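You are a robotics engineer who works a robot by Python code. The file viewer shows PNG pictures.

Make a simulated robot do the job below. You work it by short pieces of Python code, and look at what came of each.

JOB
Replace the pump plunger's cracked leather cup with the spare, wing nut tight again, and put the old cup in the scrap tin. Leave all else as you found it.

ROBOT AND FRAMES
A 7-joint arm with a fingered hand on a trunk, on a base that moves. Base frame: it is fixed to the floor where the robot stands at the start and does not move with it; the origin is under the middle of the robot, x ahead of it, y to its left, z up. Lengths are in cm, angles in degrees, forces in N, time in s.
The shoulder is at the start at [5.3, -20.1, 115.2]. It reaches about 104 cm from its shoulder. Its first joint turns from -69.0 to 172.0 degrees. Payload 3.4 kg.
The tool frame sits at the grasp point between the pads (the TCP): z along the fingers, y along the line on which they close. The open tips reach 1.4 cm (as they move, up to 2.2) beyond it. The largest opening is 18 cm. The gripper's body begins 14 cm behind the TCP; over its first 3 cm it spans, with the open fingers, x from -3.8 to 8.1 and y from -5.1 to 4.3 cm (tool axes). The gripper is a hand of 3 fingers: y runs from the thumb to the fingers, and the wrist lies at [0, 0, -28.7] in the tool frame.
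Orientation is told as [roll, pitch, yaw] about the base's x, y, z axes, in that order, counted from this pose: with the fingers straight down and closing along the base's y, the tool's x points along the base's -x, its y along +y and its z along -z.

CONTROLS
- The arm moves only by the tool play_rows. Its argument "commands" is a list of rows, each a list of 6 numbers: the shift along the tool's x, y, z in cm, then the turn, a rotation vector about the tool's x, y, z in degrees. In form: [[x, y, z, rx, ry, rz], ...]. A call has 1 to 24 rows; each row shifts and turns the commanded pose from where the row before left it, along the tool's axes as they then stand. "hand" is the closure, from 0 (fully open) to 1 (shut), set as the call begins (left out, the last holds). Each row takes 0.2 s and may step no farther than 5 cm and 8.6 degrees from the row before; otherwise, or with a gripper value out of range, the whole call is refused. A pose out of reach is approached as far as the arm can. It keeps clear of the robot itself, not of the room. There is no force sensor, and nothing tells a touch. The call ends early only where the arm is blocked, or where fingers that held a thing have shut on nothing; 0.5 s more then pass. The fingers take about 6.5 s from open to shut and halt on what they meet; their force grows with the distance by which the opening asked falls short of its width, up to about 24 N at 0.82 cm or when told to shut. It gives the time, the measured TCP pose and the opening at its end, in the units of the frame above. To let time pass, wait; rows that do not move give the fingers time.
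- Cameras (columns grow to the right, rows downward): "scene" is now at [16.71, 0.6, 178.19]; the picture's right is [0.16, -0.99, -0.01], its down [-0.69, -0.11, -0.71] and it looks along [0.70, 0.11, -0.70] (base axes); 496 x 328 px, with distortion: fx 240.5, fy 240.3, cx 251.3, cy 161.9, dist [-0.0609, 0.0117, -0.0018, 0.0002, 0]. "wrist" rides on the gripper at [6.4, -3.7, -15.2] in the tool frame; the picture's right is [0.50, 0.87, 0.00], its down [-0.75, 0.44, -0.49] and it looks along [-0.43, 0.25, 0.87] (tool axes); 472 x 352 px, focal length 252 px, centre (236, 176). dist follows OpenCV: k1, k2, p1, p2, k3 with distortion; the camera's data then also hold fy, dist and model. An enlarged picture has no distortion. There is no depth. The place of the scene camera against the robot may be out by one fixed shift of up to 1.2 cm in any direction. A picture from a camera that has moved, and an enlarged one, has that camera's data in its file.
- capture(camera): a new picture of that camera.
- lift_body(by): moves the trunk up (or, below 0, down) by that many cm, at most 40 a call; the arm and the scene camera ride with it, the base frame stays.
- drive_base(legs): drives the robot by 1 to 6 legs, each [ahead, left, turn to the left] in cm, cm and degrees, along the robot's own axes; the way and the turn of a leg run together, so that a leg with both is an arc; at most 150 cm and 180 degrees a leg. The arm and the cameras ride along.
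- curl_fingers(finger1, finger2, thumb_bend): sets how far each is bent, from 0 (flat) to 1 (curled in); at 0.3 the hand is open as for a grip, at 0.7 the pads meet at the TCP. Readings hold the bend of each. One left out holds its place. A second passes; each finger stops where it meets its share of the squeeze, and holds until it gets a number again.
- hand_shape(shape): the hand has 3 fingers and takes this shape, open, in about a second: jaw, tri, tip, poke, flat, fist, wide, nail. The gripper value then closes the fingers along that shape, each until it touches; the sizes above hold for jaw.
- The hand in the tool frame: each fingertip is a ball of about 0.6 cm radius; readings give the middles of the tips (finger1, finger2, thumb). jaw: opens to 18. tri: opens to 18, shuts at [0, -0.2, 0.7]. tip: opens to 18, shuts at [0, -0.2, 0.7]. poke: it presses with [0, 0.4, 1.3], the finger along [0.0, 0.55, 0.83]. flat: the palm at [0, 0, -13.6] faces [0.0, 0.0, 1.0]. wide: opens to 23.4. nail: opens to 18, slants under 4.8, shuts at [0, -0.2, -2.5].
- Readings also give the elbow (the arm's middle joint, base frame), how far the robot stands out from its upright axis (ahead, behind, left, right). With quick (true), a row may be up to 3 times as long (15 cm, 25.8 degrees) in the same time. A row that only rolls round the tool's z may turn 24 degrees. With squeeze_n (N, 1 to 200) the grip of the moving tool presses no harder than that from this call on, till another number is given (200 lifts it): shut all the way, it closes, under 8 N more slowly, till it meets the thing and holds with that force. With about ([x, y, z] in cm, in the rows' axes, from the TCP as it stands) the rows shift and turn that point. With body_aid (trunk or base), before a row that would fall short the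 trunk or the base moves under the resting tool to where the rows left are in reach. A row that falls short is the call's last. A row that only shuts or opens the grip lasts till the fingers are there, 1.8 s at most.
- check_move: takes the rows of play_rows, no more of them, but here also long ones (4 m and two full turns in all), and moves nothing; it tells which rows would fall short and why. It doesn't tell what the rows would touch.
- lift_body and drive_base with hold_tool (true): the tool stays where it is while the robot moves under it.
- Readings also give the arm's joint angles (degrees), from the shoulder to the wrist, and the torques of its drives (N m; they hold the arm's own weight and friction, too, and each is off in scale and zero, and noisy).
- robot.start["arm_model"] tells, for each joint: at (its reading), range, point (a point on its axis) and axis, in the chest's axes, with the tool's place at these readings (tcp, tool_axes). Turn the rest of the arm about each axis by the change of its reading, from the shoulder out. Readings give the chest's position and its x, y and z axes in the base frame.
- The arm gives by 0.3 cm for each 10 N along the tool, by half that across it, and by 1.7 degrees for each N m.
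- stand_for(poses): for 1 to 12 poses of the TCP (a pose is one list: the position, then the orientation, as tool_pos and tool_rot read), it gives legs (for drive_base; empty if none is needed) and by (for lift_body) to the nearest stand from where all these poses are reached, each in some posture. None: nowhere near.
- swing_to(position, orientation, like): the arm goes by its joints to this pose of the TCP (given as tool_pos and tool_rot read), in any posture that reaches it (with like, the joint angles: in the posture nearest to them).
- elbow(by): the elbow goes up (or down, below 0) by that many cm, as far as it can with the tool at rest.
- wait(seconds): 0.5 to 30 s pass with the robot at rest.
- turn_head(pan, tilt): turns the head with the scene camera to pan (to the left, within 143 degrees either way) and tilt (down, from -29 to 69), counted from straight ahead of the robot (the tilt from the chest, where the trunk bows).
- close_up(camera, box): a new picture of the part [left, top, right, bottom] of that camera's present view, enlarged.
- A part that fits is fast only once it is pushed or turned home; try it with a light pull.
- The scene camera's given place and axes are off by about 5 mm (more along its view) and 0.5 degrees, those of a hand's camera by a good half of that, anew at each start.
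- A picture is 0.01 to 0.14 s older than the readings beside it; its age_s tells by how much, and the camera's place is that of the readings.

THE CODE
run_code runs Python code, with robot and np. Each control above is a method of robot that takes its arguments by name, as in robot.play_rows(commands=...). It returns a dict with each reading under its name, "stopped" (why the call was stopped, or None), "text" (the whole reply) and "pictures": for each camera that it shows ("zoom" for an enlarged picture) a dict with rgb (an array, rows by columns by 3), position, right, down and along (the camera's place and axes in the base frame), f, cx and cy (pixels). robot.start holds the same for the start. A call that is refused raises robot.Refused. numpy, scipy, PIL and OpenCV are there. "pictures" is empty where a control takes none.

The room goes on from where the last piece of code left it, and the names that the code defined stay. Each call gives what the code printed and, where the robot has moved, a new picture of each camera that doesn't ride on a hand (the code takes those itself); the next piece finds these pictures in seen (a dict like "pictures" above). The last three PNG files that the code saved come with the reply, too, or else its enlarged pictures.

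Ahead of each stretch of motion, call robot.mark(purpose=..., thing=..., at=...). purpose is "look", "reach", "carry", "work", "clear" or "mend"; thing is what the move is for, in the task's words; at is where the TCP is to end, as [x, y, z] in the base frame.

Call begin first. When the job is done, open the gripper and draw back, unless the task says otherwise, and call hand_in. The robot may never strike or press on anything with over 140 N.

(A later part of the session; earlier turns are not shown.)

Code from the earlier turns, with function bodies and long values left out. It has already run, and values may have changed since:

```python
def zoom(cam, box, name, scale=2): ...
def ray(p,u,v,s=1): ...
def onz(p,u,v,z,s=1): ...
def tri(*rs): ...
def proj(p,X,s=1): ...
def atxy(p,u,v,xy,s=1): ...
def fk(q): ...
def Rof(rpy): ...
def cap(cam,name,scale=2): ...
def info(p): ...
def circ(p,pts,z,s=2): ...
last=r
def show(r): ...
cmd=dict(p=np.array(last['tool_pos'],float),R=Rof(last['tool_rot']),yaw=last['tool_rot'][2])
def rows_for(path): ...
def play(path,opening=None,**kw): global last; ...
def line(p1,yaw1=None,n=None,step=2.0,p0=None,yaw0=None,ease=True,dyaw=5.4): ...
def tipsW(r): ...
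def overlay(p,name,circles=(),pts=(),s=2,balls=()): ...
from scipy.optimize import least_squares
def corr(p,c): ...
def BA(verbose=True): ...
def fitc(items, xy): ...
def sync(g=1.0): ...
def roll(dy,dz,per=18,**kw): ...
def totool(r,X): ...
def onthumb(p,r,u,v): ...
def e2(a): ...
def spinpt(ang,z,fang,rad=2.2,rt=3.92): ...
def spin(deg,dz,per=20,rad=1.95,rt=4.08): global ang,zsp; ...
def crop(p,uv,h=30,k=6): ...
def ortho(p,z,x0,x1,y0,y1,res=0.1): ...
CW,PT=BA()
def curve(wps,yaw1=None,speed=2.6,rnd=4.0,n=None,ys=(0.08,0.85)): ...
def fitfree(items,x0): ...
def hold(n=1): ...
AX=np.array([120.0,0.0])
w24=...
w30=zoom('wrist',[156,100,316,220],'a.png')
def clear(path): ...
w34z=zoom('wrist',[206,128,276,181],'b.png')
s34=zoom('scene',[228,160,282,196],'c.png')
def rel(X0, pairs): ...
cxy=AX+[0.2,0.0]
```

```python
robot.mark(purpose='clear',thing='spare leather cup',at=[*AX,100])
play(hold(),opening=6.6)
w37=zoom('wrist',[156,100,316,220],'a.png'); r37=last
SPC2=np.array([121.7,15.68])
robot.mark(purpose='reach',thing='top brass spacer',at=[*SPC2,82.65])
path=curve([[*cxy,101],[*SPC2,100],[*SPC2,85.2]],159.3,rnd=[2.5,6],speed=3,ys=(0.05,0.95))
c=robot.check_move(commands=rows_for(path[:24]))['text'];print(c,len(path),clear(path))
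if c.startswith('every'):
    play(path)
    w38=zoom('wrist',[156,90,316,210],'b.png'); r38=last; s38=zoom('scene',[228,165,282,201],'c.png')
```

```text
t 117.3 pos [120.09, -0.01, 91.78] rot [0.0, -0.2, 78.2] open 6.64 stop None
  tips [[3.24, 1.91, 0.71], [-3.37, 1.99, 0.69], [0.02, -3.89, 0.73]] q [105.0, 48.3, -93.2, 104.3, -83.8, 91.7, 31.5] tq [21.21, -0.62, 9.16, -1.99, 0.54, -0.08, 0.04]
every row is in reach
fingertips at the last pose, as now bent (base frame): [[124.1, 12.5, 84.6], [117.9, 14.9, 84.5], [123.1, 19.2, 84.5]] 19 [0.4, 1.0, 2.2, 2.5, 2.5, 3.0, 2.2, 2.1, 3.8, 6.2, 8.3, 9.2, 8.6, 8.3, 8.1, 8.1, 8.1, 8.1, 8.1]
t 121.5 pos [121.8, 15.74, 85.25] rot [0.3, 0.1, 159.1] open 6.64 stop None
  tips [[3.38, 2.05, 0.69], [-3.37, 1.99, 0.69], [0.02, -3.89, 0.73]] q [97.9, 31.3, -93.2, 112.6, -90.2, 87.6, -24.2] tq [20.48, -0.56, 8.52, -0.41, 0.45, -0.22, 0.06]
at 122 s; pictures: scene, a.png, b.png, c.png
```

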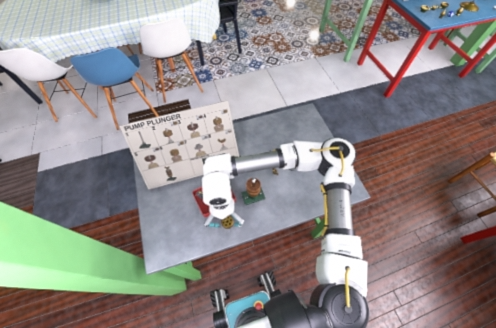

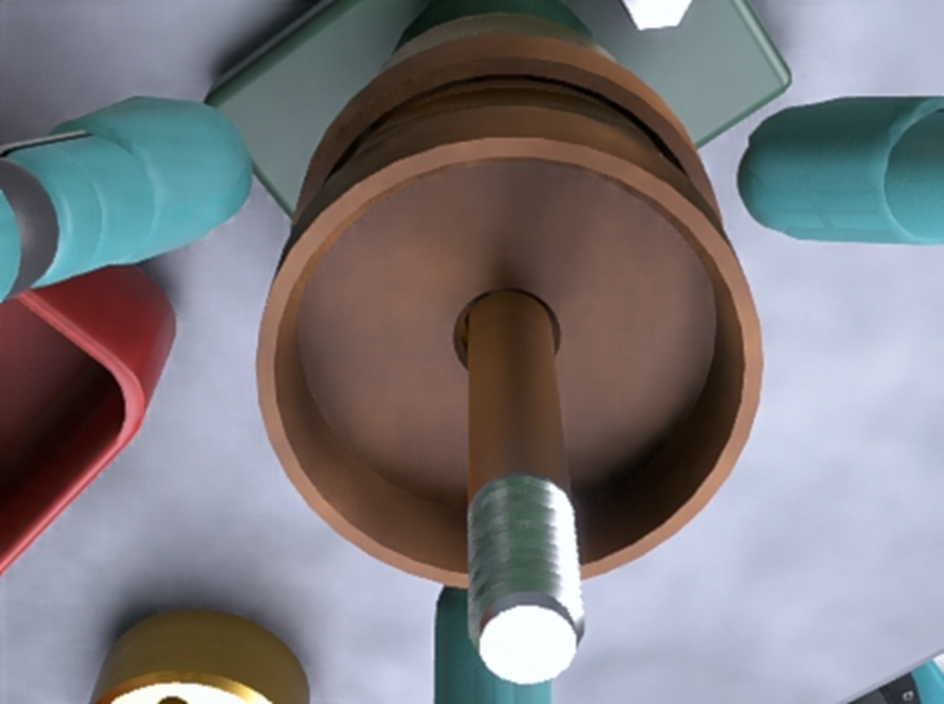

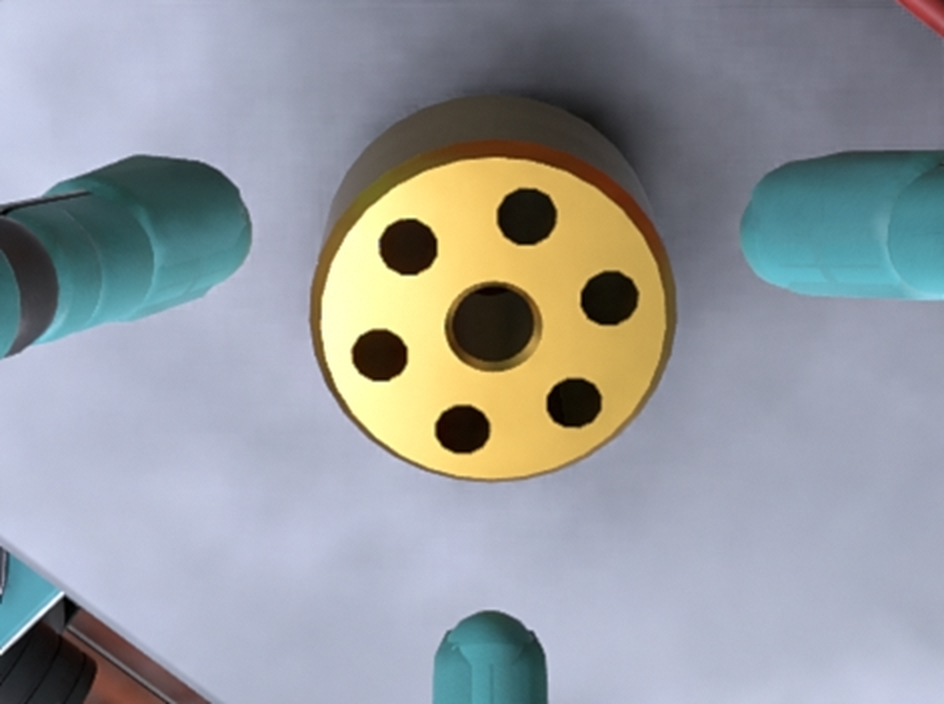

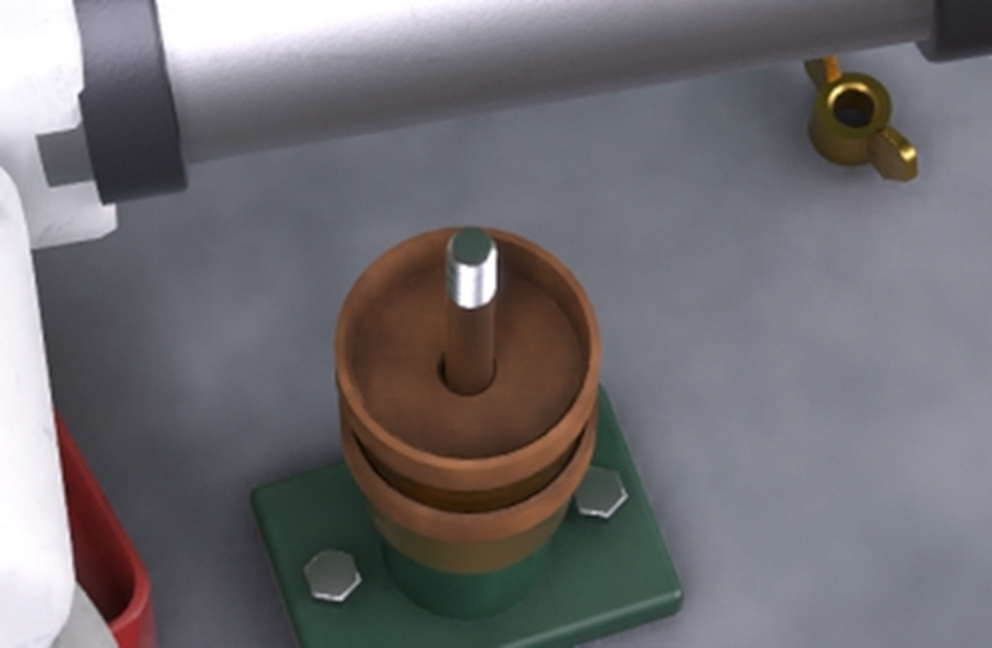

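```python
print(tri(ray(corr(w38,CW),494,327,2),ray(corr(w30,CW),494,333,2)),onz(corr(w38,CW),494,327,82.6,2))
cmd['R']=Rof([0.2,0.05,159.2])
play(line([121.63,15.62,82.65],n=5),opening=6.0)
play(hold(),opening=0,squeeze_n=13)
w39=zoom('wrist',[156,100,316,220],'a.png'); r39=last
```

```text
(array([121.648,  15.44 ,  82.22 ]), [0.0, 0.0]) [121.799  15.473  82.6  ]
t 122.9 pos [121.61, 15.66, 82.75] rot [-0.2, 0.3, 159.0] open 5.86 stop None
  tips [[3.11, 1.8, 0.71], [-3.08, 1.73, 0.72], [0.0, -3.5, 0.78]] q [96.2, 31.7, -95.3, 112.7, -92.6, 84.9, -24.3] tq [20.15, -0.22, 9.03, -0.33, 0.43, -0.1, -0.02]
t 124.4 pos [121.62, 15.68, 82.7] rot [-0.2, 0.3, 159.0] open 4.13 stop None
  tips [[2.42, 1.55, 0.75], [-2.44, 1.51, 0.68], [-0.04, -2.46, 0.73]] q [96.2, 31.7, -95.3, 112.7, -92.7, 84.9, -24.3] tq [21.32, -0.23, 9.16, -0.41, 0.53, 0.16, 0.08]
at 124 s; pictures: scene, a.png
```

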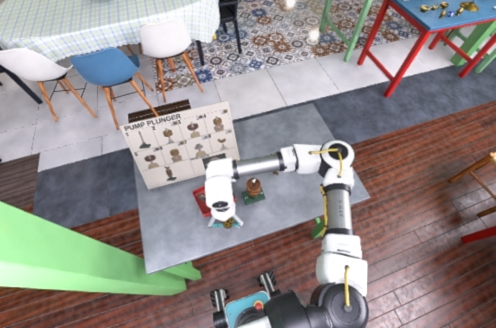

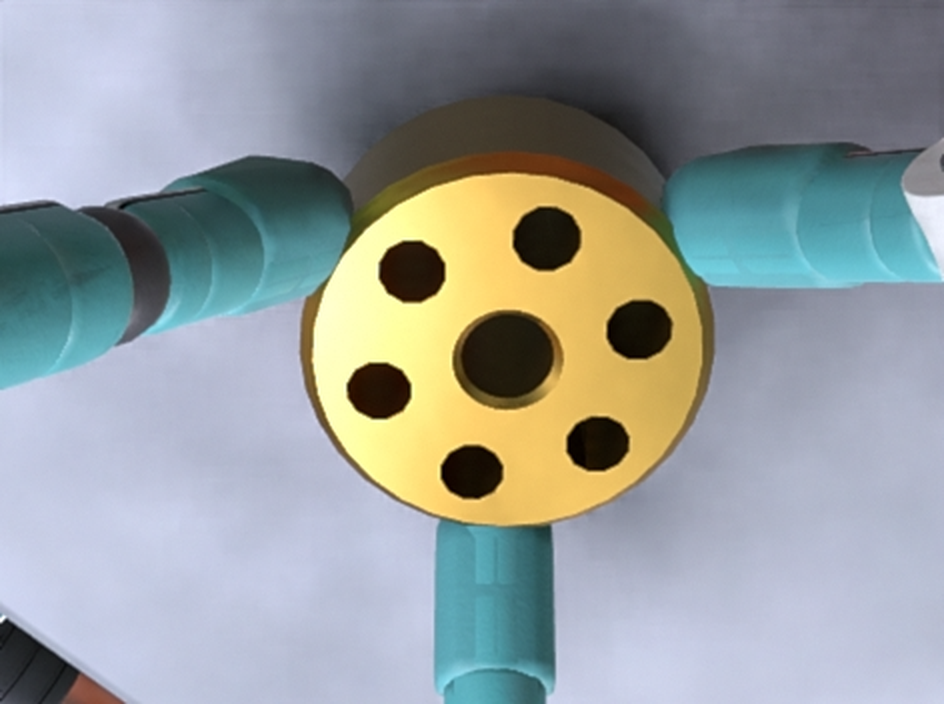

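```python
robot.mark(purpose='carry',thing='top brass spacer',at=[*AX,93.6])
p0=cmd['p'].copy()
play(line(p0+[0,0,2.0],n=4))
w40=zoom('wrist',[156,100,316,220],'a.png'); r40=last
```

```text
t 125.6 pos [121.71, 15.63, 84.68] rot [-0.2, 0.4, 159.1] open 4.13 stop None
  tips [[2.42, 1.55, 0.75], [-2.44, 1.51, 0.68], [-0.04, -2.46, 0.73]] q [97.7, 32.0, -94.0, 113.1, -90.8, 86.3, -24.3] tq [22.69, 0.34, 10.86, -0.16, 0.88, 0.03, 0.04]
at 126 s; pictures: scene, a.png
```

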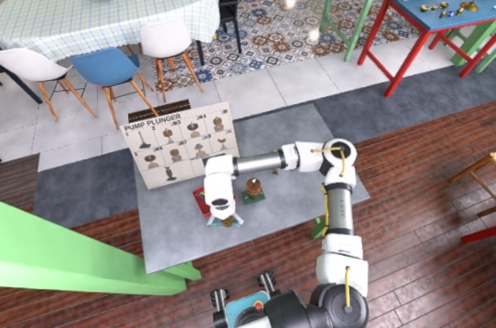

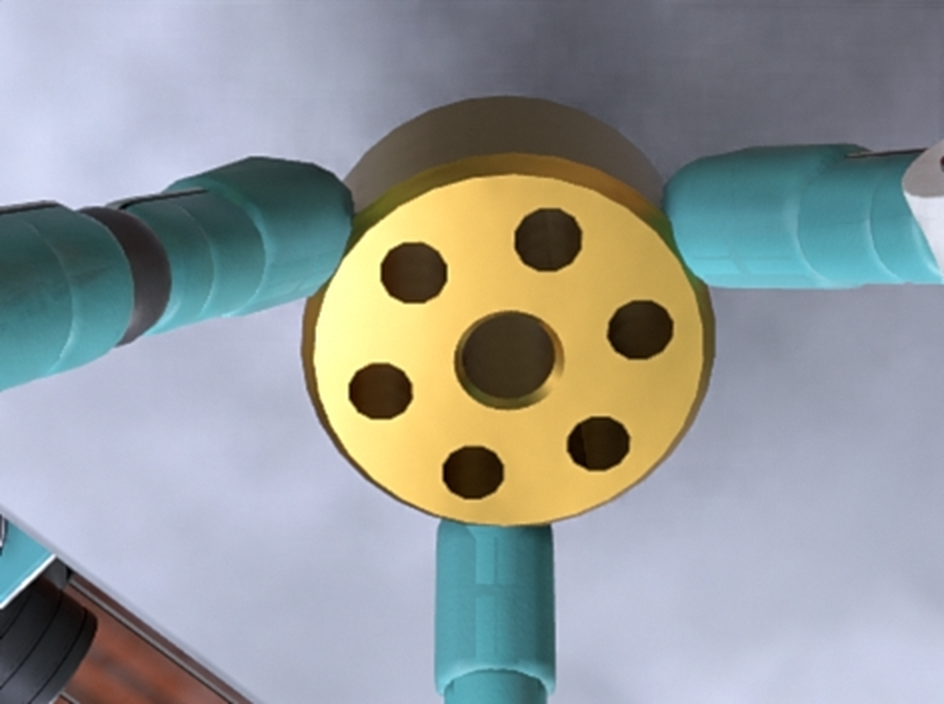

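```python
cmd['R']=Rof([-0.15,0.25,159.15])
sxy=AX+[0.11,0.2]; p0=cmd['p'].copy()
path=curve([[*p0[:2],102],[*sxy,101.6],[*sxy,100.2]],rnd=[6,1],speed=2.3)
print(min(clear(path)),len(path))
play(path)
w41=zoom('wrist',[156,70,316,190],'a.png'); r41=last
s41=zoom('scene',[228,160,282,196],'c.png')
```

```text
3.3 21
t 130.2 pos [120.21, 0.06, 100.23] rot [0.1, 0.0, 159.7] open 4.23 stop None
  tips [[2.43, 1.42, 0.63], [-2.38, 1.42, 0.71], [-0.04, -2.63, 0.71]] q [108.9, 46.6, -85.5, 101.1, -79.1, 101.7, -50.0] tq [21.1, -1.37, 9.73, -1.63, 0.7, -0.22, 0.13]
at 130 s; pictures: scene, a.png, c.png
```

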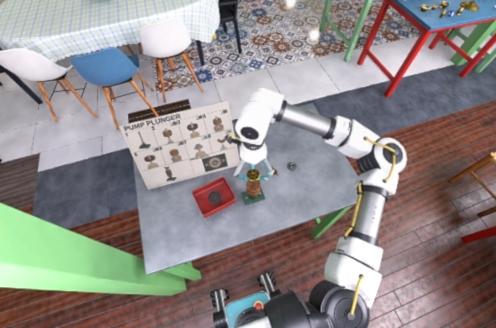

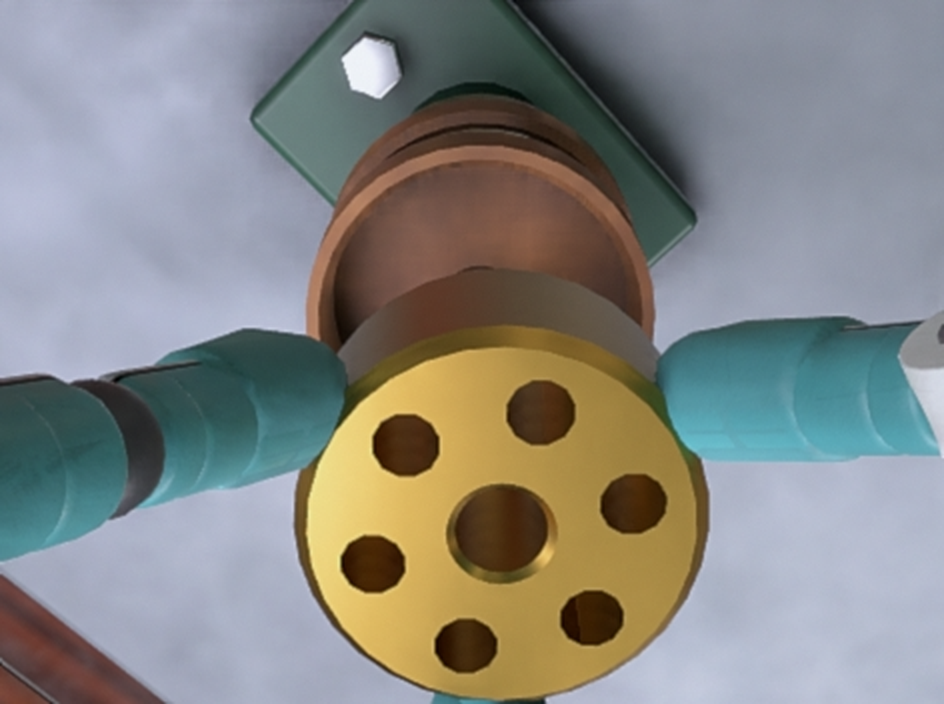

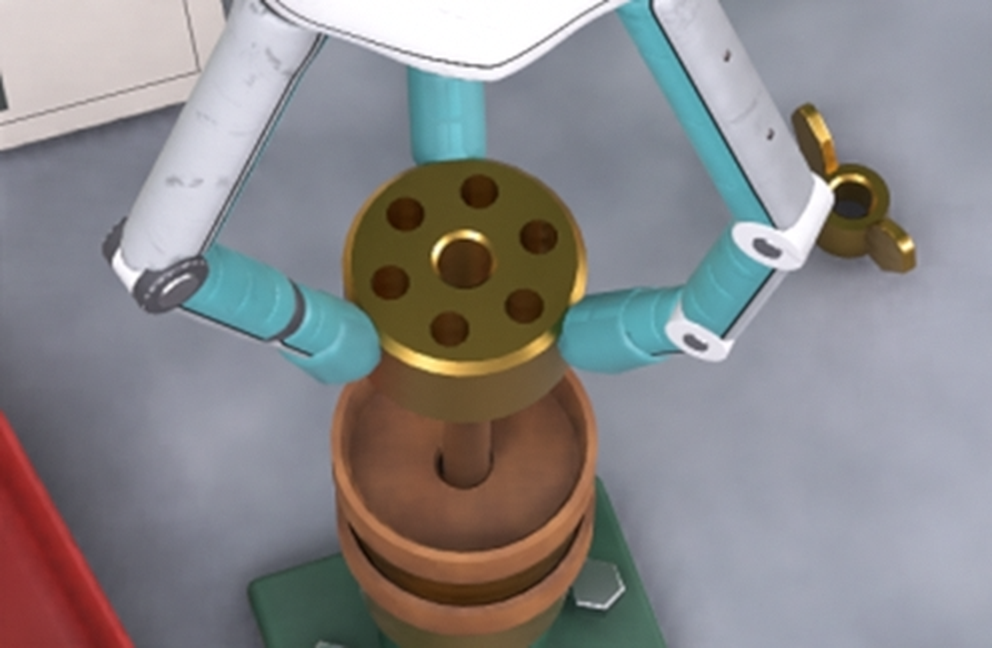

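```python
H=[(406,445),(541,412),(634,503),(592,617),(466,645),(373,564)]
cs=np.mean([onz(corr(w41,CW),*uv,100.05,2) for uv in H],0); print('spacer',cs)
for z in (92.0,92.15): print('cup',circ(corr(w41,CW),[(306,320),(482,144),(655,315),(352,197),(610,195)],z))
for z in (92.0,92.15): print('cup37',circ(corr(w37,CW),[(256,370),(505,137),(764,365),(335,205),(680,203),(340,523),(680,525)],z), onz(corr(w37,CW),528,644,96.8,2))
print('bolt',onz(corr(w41,CW),371,68,81.3,2),onz(corr(w24,CW),517,12,81.3,2),PT['bolt'])
print('w24 spacer',onz(corr(w24,CW),497,534,100.75,2))
```

```text
spacer [120.214  -0.201 100.05 ]
cup (array([120.107,  -0.056]), np.float64(5.733), 0.016)
cup (array([120.155,  -0.046]), np.float64(5.696), 0.016)
cup37 (array([120.044,   0.027]), np.float64(5.695), 0.04) [119.984   0.113  96.8  ]
cup37 (array([120.073,  -0.044]), np.float64(5.638), 0.039) [119.984   0.113  96.8  ]
bolt [121.953   2.602  81.3  ] [121.845   2.614  81.3  ] [118.051  -2.706  81.239]
w24 spacer [119.945  -0.101 100.75 ]
at 130 s; pictures: none, as the robot has not moved
```

```python
sxy=sxy+[-0.14,0.11]
play(line([*sxy,99.9],n=2,ease=False)+line([*sxy,98.7],p0=[*sxy,99.9],n=5,ease=False))
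w42=zoom('wrist',[156,70,316,190],'a.png'); r42=last
s42=zoom('scene',[228,160,282,196],'c.png')
```

```text
t 132.0 pos [120.03, 0.21, 98.86] rot [0.0, 0.0, 159.7] open 4.23 stop None
  tips [[2.43, 1.42, 0.63], [-2.38, 1.42, 0.71], [-0.04, -2.63, 0.71]] q [107.6, 47.1, -85.9, 102.4, -80.1, 100.4, -49.5] tq [21.98, -1.77, 9.98, -3.11, 0.65, -0.28, -0.02]
at 132 s; pictures: scene, a.png, c.png
```

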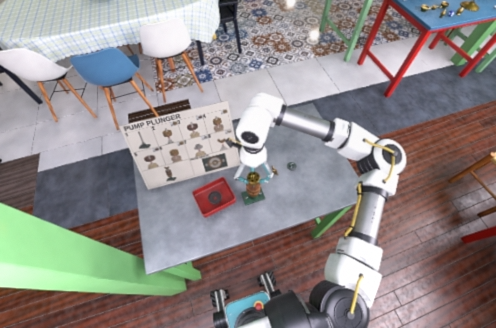

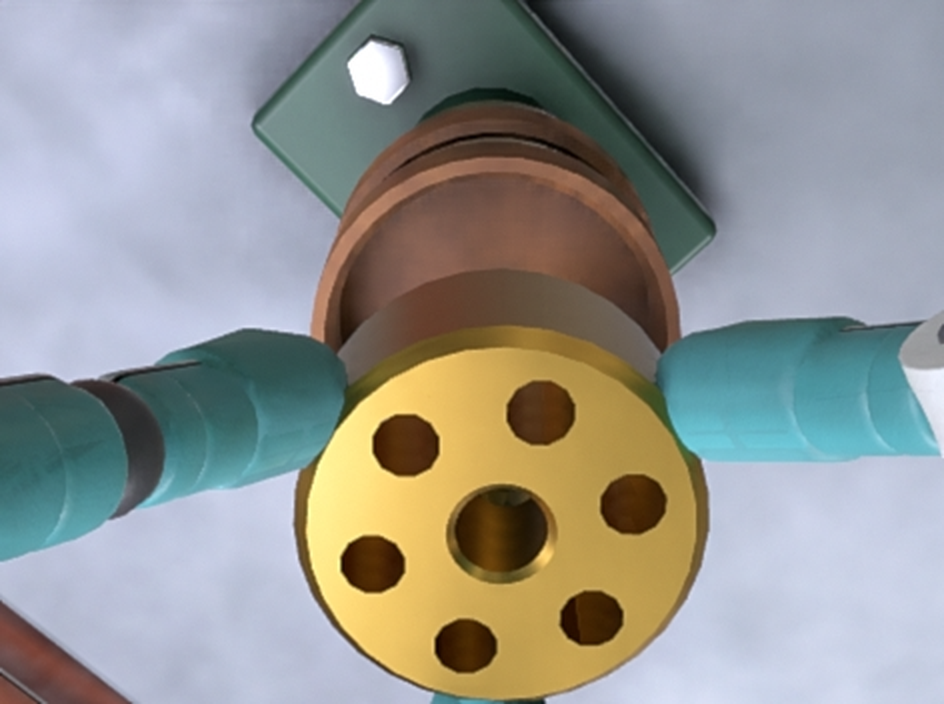

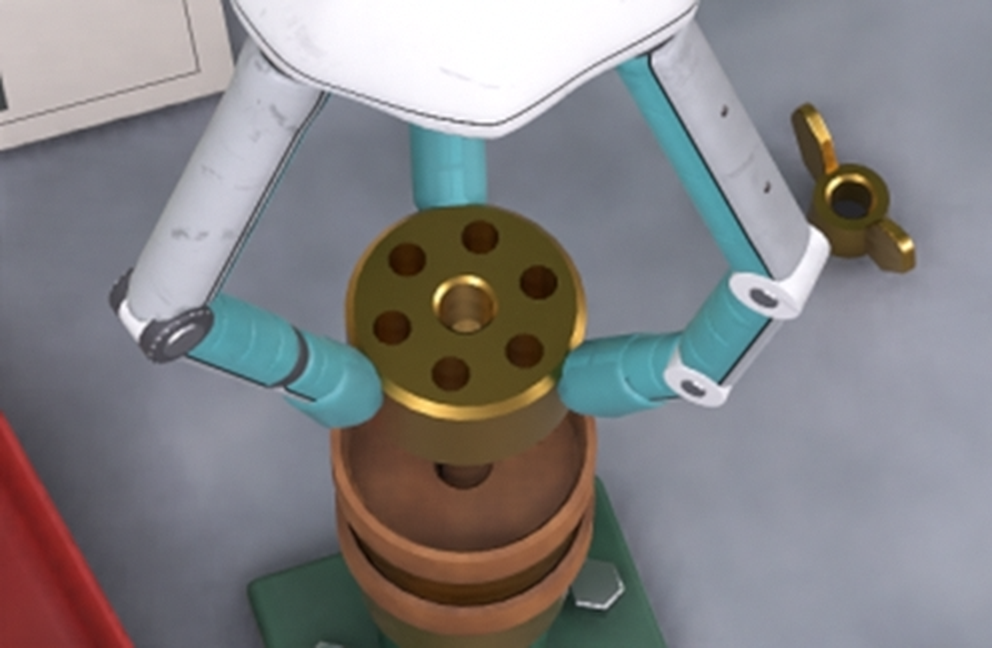

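```python
sxy=sxy+[0.03,-0.06]
play(line([*sxy,98.3],n=1)+line([*sxy,93.45],p0=[*sxy,98.3],n=11))
w43=zoom('wrist',[156,100,316,220],'a.png'); r43=last
s43=zoom('scene',[228,165,282,201],'c.png')
```

```text
t 134.7 pos [120.16, 0.07, 93.58] rot [0.0, 0.0, 159.7] open 4.21 stop None
  tips [[2.27, 1.41, 0.71], [-2.38, 1.3, 0.67], [-0.04, -2.63, 0.71]] q [103.0, 48.0, -87.4, 104.3, -84.2, 96.3, -49.3] tq [19.06, -0.95, 9.34, -1.05, 0.79, -0.35, 0.13]
at 135 s; pictures: scene, a.png, c.png
```

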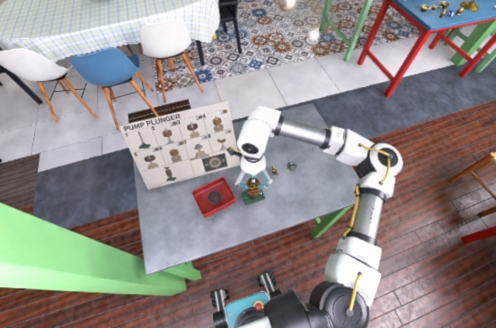

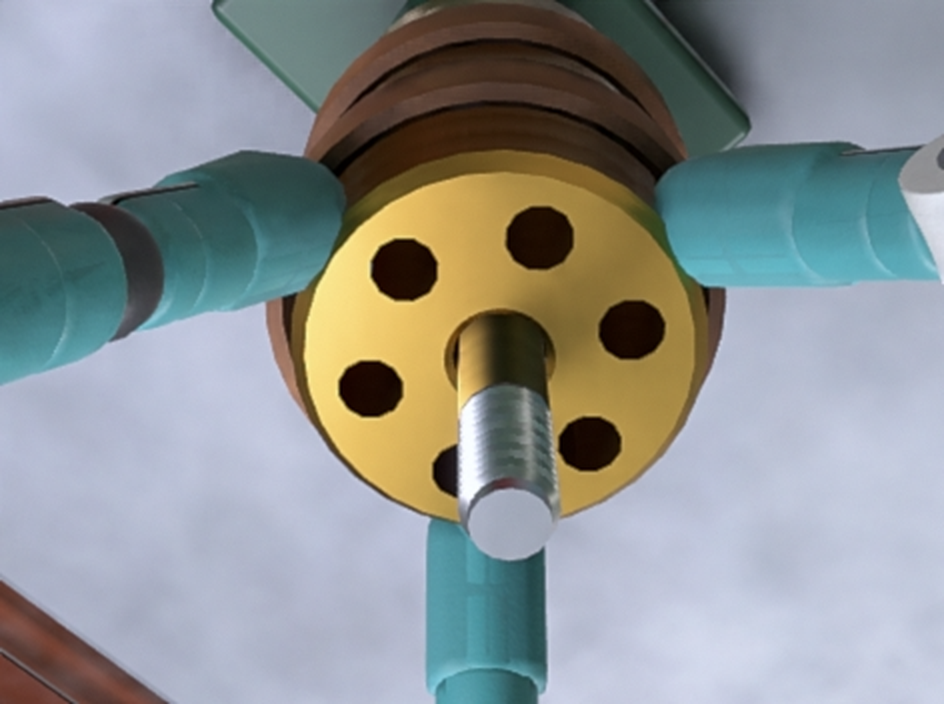

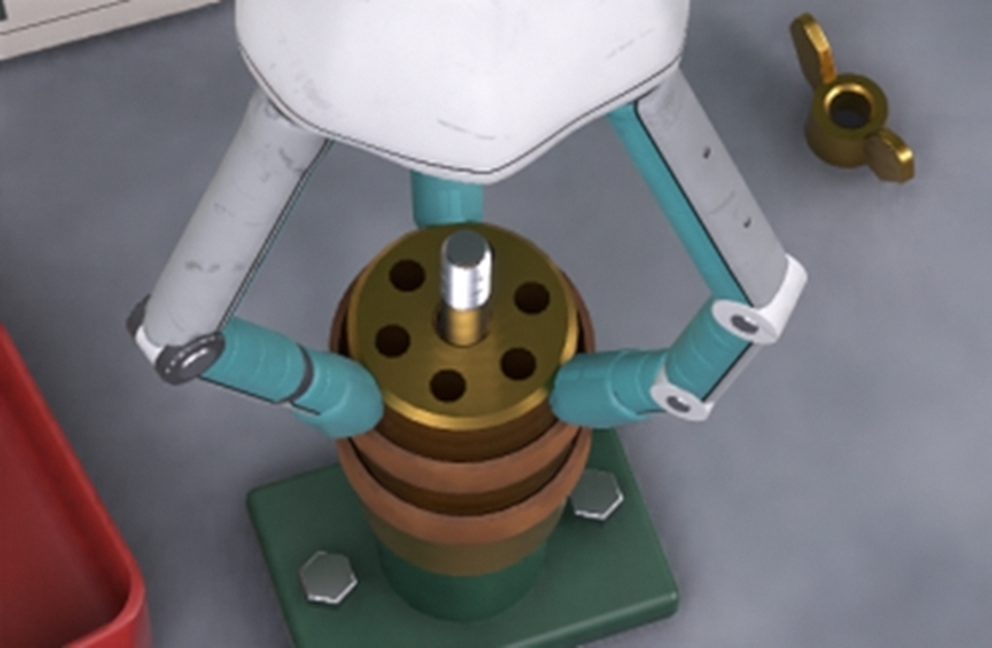

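```python
robot.mark(purpose='clear',thing='top brass spacer',at=[*AX,100])
play(hold(),opening=5.9)
w44=zoom('wrist',[156,100,316,220],'a.png'); r44=last
WSH2=np.array([113.97,-22.16])
cmd['R']=Rof([0,0,159.6])
robot.mark(purpose='reach',thing='steel washer',at=[*WSH2,81.9])
path=curve([[*sxy,101],[*WSH2,100],[*WSH2,84.3]],219.3,rnd=[2.5,8],speed=3.2,ys=(0.1,0.9))
c=robot.check_move(commands=rows_for(path[:24]))['text'];print(c,len(path),clear(path))
if c.startswith('every'):
    play(path)
    w45=zoom('wrist',[156,90,316,210],'b.png'); r45=last; s45=zoom('scene',[228,165,282,201],'c.png')
```

```text
t 136.0 pos [120.07, 0.07, 93.58] rot [0.1, 0.0, 159.7] open 5.96 stop None
  tips [[3.13, 1.81, 0.66], [-3.13, 1.91, 0.71], [0.02, -3.6, 0.66]] q [102.9, 48.0, -87.4, 104.2, -84.3, 96.2, -49.3] tq [20.76, 0.33, 9.47, -1.04, 0.64, 0.02, -0.05]
every row is in reach
fingertips at the last pose, as now bent (base frame): [[117.5, -21.7, 83.7], [112.7, -25.8, 83.7], [111.7, -19.5, 83.7]] 20 [1.8, 2.4, 2.4, 2.4, 3.2, 2.4, 2.2, 3.7, 6.5, 9.6, 12.7, 15.0, 16.0, 16.3, 15.9, 14.7, 13.9, 13.5, 13.3, 13.2]
t 140.5 pos [113.86, -22.18, 84.22] rot [-0.4, 0.0, -140.9] open 5.91 stop None
  tips [[3.13, 1.81, 0.66], [-3.14, 1.78, 0.73], [0.02, -3.6, 0.66]] q [94.5, 61.8, -89.9, 82.4, -90.8, 88.6, -144.9] tq [19.85, 0.61, 9.31, -0.24, 0.51, -0.07, 0.01]
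at 141 s; pictures: scene, a.png, b.png, c.png
```

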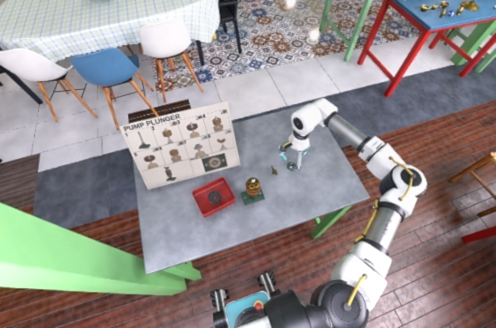

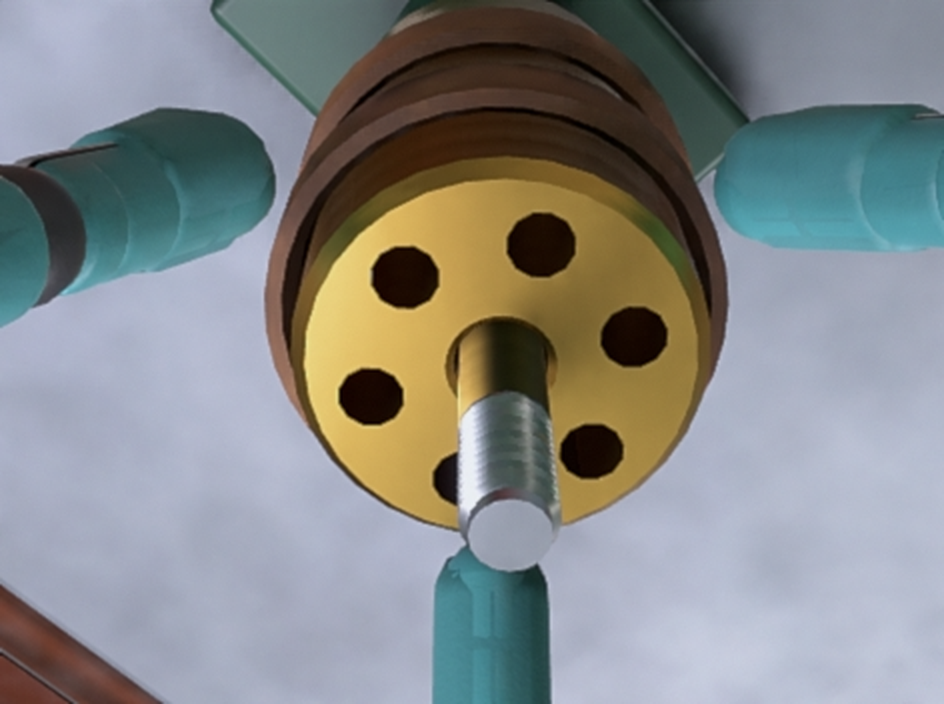

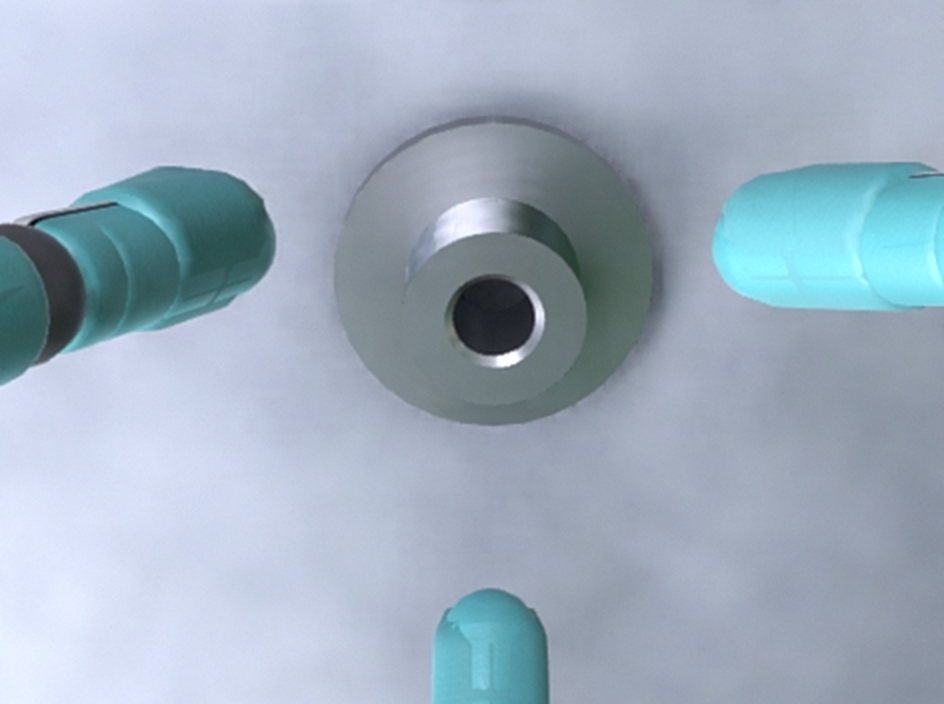

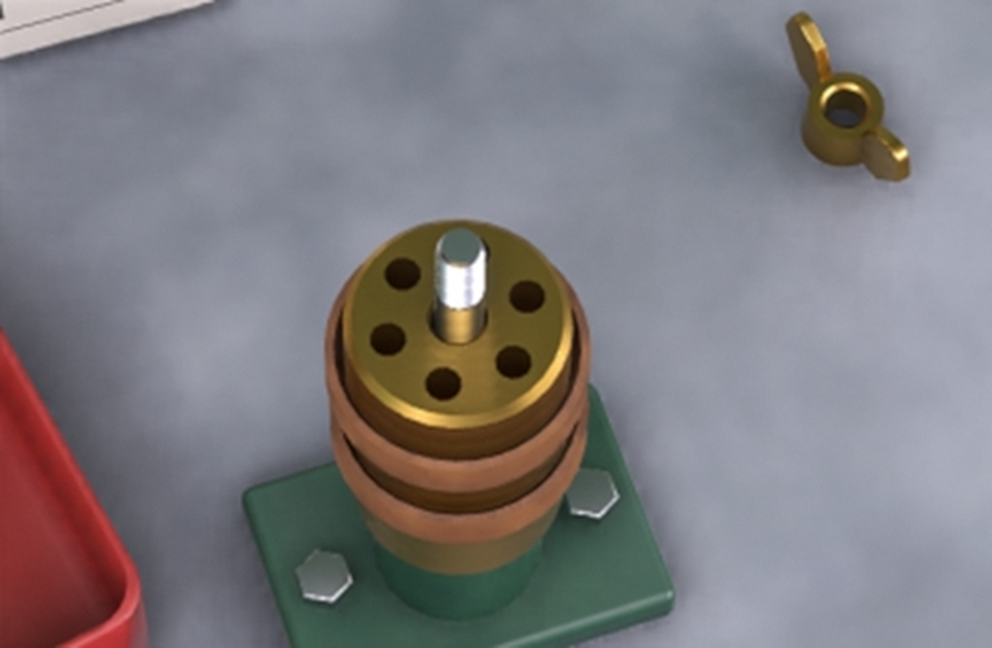

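```python
wc=onz(corr(w45,CW),495,320,81.65,2); print(wc)
sync(0.7)
play(line([*wc[:2],81.85],n=6),opening=3.4)
play(hold(),opening=0,squeeze_n=10)
w46=zoom('wrist',[166,115,306,220],'a.png'); r46=last
```

```text
[114.091 -22.153  81.65 ]
t 142.2 pos [114.2, -22.17, 82.05] rot [0.0, 0.1, -140.9] open 3.3 stop None
  tips [[2.02, 1.2, 0.69], [-1.96, 1.12, 0.71], [-0.08, -2.31, 0.7]] q [92.3, 61.6, -90.2, 82.3, -91.8, 85.9, -144.7] tq [19.08, 0.71, 8.87, -0.94, 0.62, -0.26, 0.04]
t 143.4 pos [114.2, -22.17, 82.01] rot [0.0, 0.1, -140.9] open 1.92 stop None
  tips [[1.3, 0.81, 0.67], [-1.3, 0.78, 0.72], [-0.01, -1.54, 0.62]] q [92.3, 61.6, -90.2, 82.3, -91.8, 85.8, -144.7] tq [20.03, 0.86, 10.08, -0.58, 0.7, -0.05, 0.06]
at 143 s; pictures: scene, a.png
```

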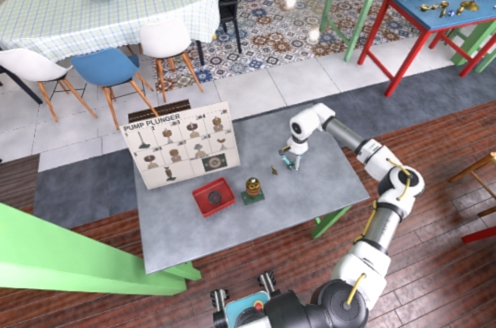

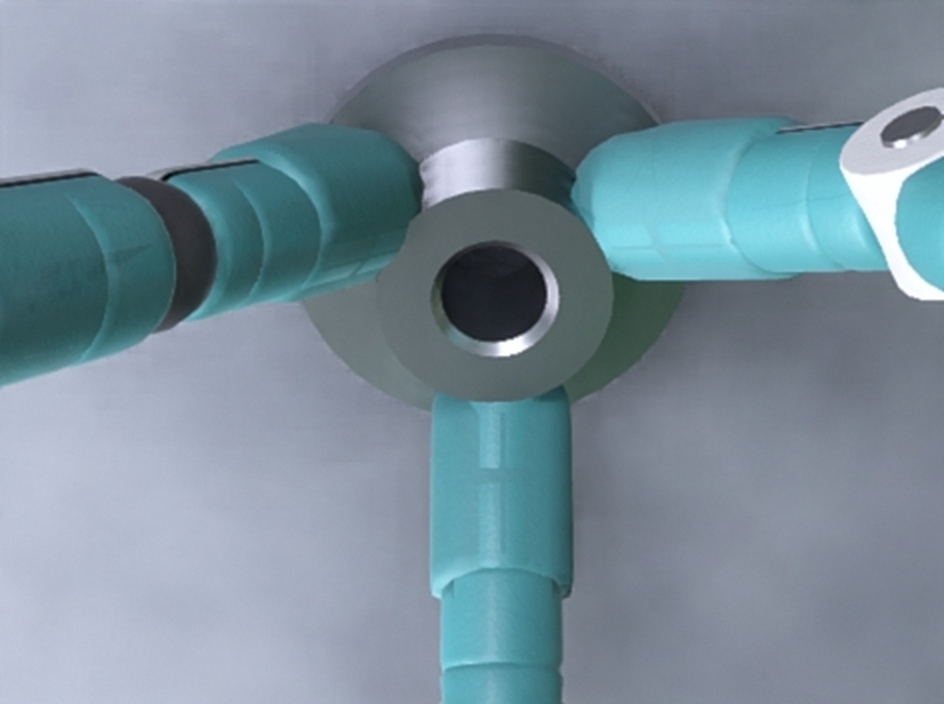

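```python
robot.mark(purpose='carry',thing='steel washer',at=[*AX,95.45])
wxy=np.array([119.95,0.05]); p0=cmd['p'].copy()
path=curve([[*p0[:2],101],[*wxy,100.6],[*wxy,99.15]],rnd=[8,1],speed=2.8)
print(min(clear(path)),len(path))
play(path)
w47=zoom('wrist',[166,90,306,195],'a.png'); r47=last
s47=zoom('scene',[228,160,282,196],'c.png')
```

```text
2.9 22
t 148.2 pos [120.15, -0.07, 99.35] rot [0.1, 0.1, -140.9] open 1.92 stop None
  tips [[1.3, 0.68, 0.63], [-1.31, 0.6, 0.73], [-0.01, -1.67, 0.72]] q [106.2, 47.0, -83.5, 101.9, -80.9, 101.9, -109.3] tq [20.61, 0.27, 9.8, -2.73, 0.51, -0.17, -0.06]
at 148 s; pictures: scene, a.png, c.png
```

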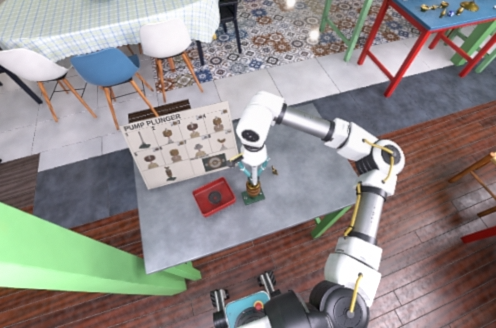

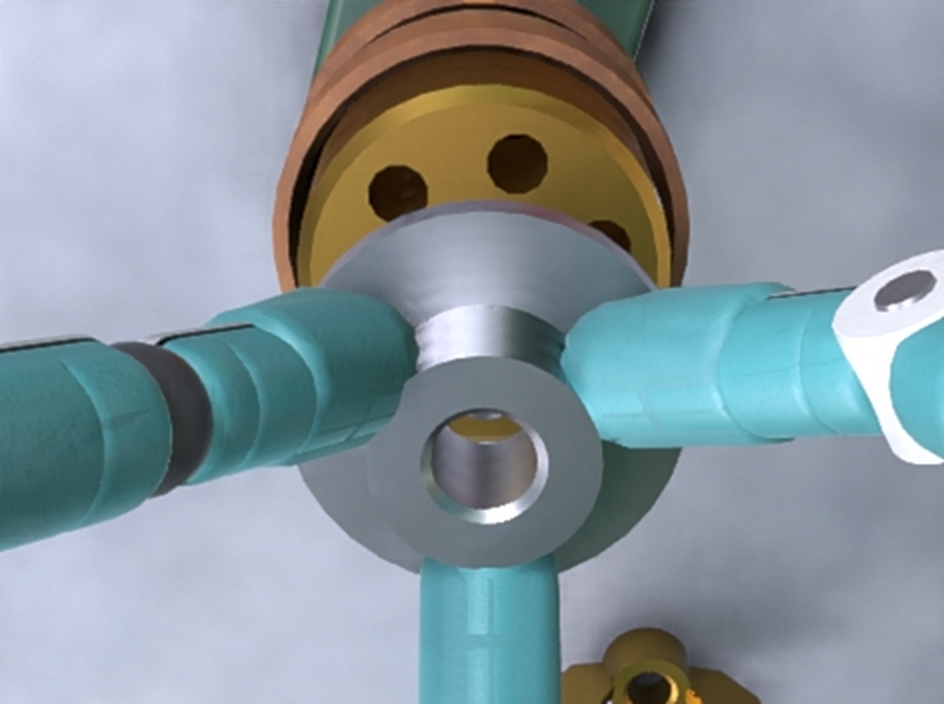

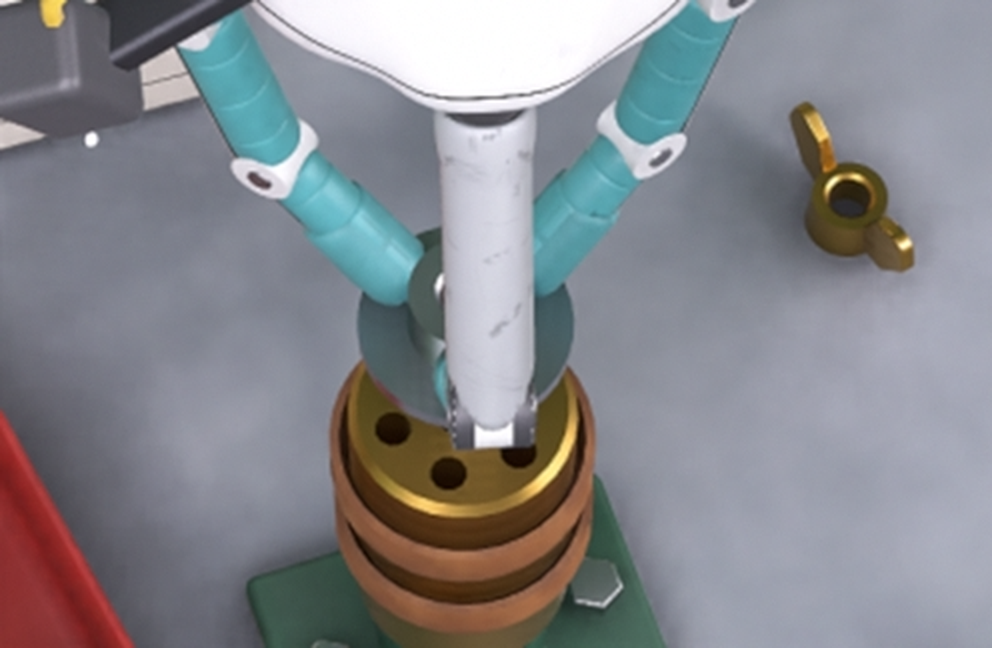

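```python
wxy=wxy+[-0.02,-0.03]
play(line([*wxy,97.9],n=5,ease=False))
w48=zoom('wrist',[166,115,306,220],'a.png'); r48=last
if last['tool_pos'][2]<98.25 and not last['stopped']:
    play(line([*wxy,95.25],n=6))
    w49=zoom('wrist',[166,115,306,220],'b.png'); r49=last
```

```text
t 149.6 pos [120.15, -0.06, 97.8] rot [0.0, 0.1, -140.9] open 1.92 stop None
  tips [[1.3, 0.68, 0.63], [-1.31, 0.6, 0.73], [-0.01, -1.67, 0.72]] q [105.0, 47.3, -83.9, 102.5, -81.8, 100.9, -109.2] tq [20.73, -0.98, 9.36, -1.34, 0.54, -0.13, 0.04]
t 151.2 pos [120.06, -0.07, 95.43] rot [0.1, 0.1, -140.8] open 1.91 stop None
  tips [[1.36, 0.73, 0.62], [-1.31, 0.6, 0.73], [-0.01, -1.67, 0.72]] q [104.0, 47.9, -85.9, 103.6, -83.1, 98.2, -109.2] tq [18.95, -0.6, 7.6, -1.16, 0.47, -0.26, -0.1]
at 151 s; pictures: scene, a.png, b.png
```

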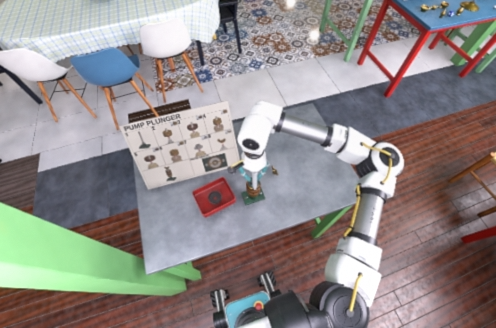

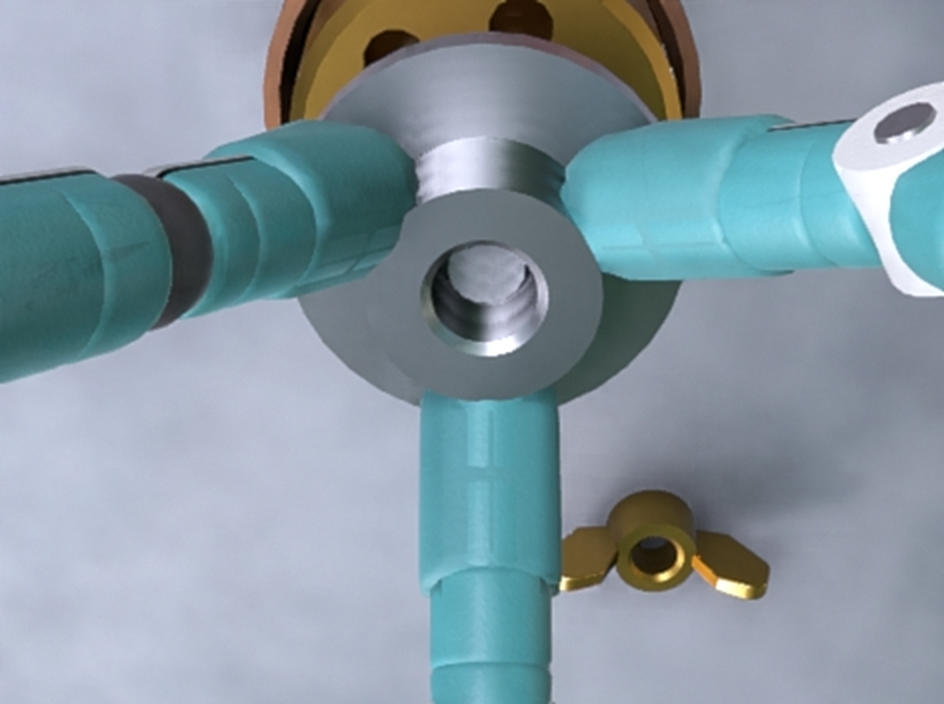

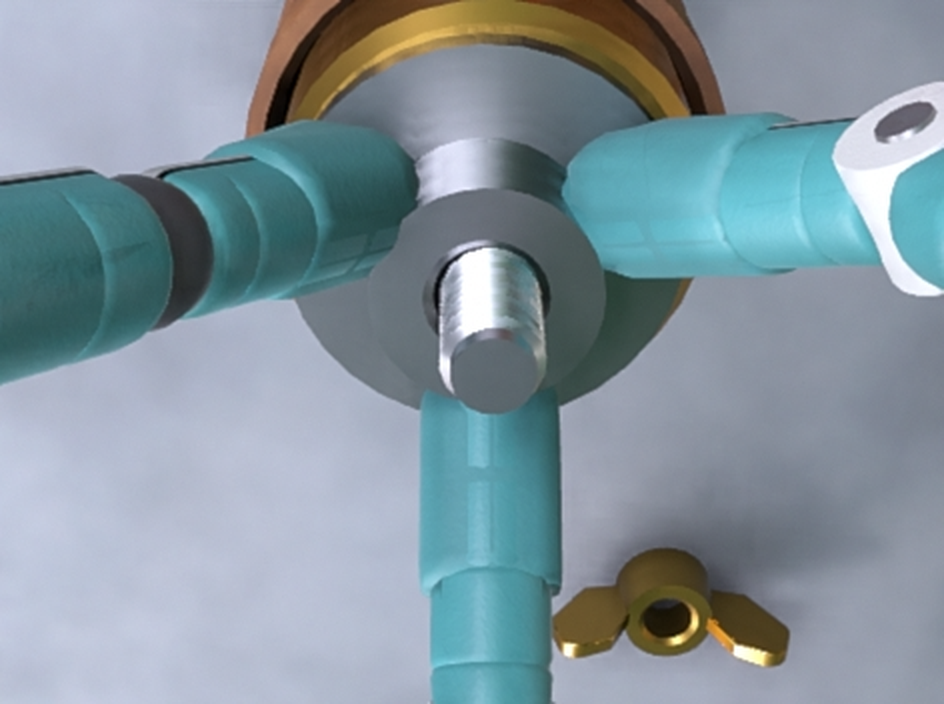

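```python
robot.mark(purpose='clear',thing='steel washer',at=[*AX,100])
play(hold(),opening=4.3)
NUT2=np.array([118.62,-15.04])
robot.mark(purpose='reach',thing='wing nut',at=[*NUT2,81.5])
path=curve([[*wxy,101],[*NUT2,100],[*NUT2,84.6]],217,rnd=[2,7],speed=3)
c=robot.check_move(commands=rows_for(path[:24]))['text'];print(c,len(path))
if c.startswith('every'):
    play(path)
    w50=zoom('wrist',[176,100,296,190],'b.png'); r50=last; s50=zoom('scene',[228,165,282,201],'c.png')
```

```text
t 152.7 pos [120.0, -0.05, 95.43] rot [0.0, 0.1, -140.9] open 4.42 stop None
  tips [[2.32, 1.33, 0.7], [-2.4, 1.36, 0.71], [-0.01, -2.77, 0.62]] q [103.9, 48.0, -86.0, 103.7, -83.2, 98.1, -109.2] tq [20.6, -0.09, 9.13, -2.27, 0.58, -0.03, 0.09]
every row is in reach
fingertips at the last pose, as now bent (base frame): [[121.5, -14.8, 84.0], [117.6, -17.7, 84.0], [117.0, -12.9, 84.0]] 17
t 156.6 pos [118.74, -15.08, 84.65] rot [-0.1, 0.0, -143.2] open 4.4 stop None
  tips [[2.32, 1.33, 0.7], [-2.4, 1.36, 0.71], [-0.01, -2.77, 0.62]] q [95.3, 56.0, -90.2, 88.4, -91.0, 88.7, -130.7] tq [19.85, 1.04, 9.51, -0.71, 0.57, -0.19, 0.01]
at 157 s; pictures: scene, b.png, c.png
```

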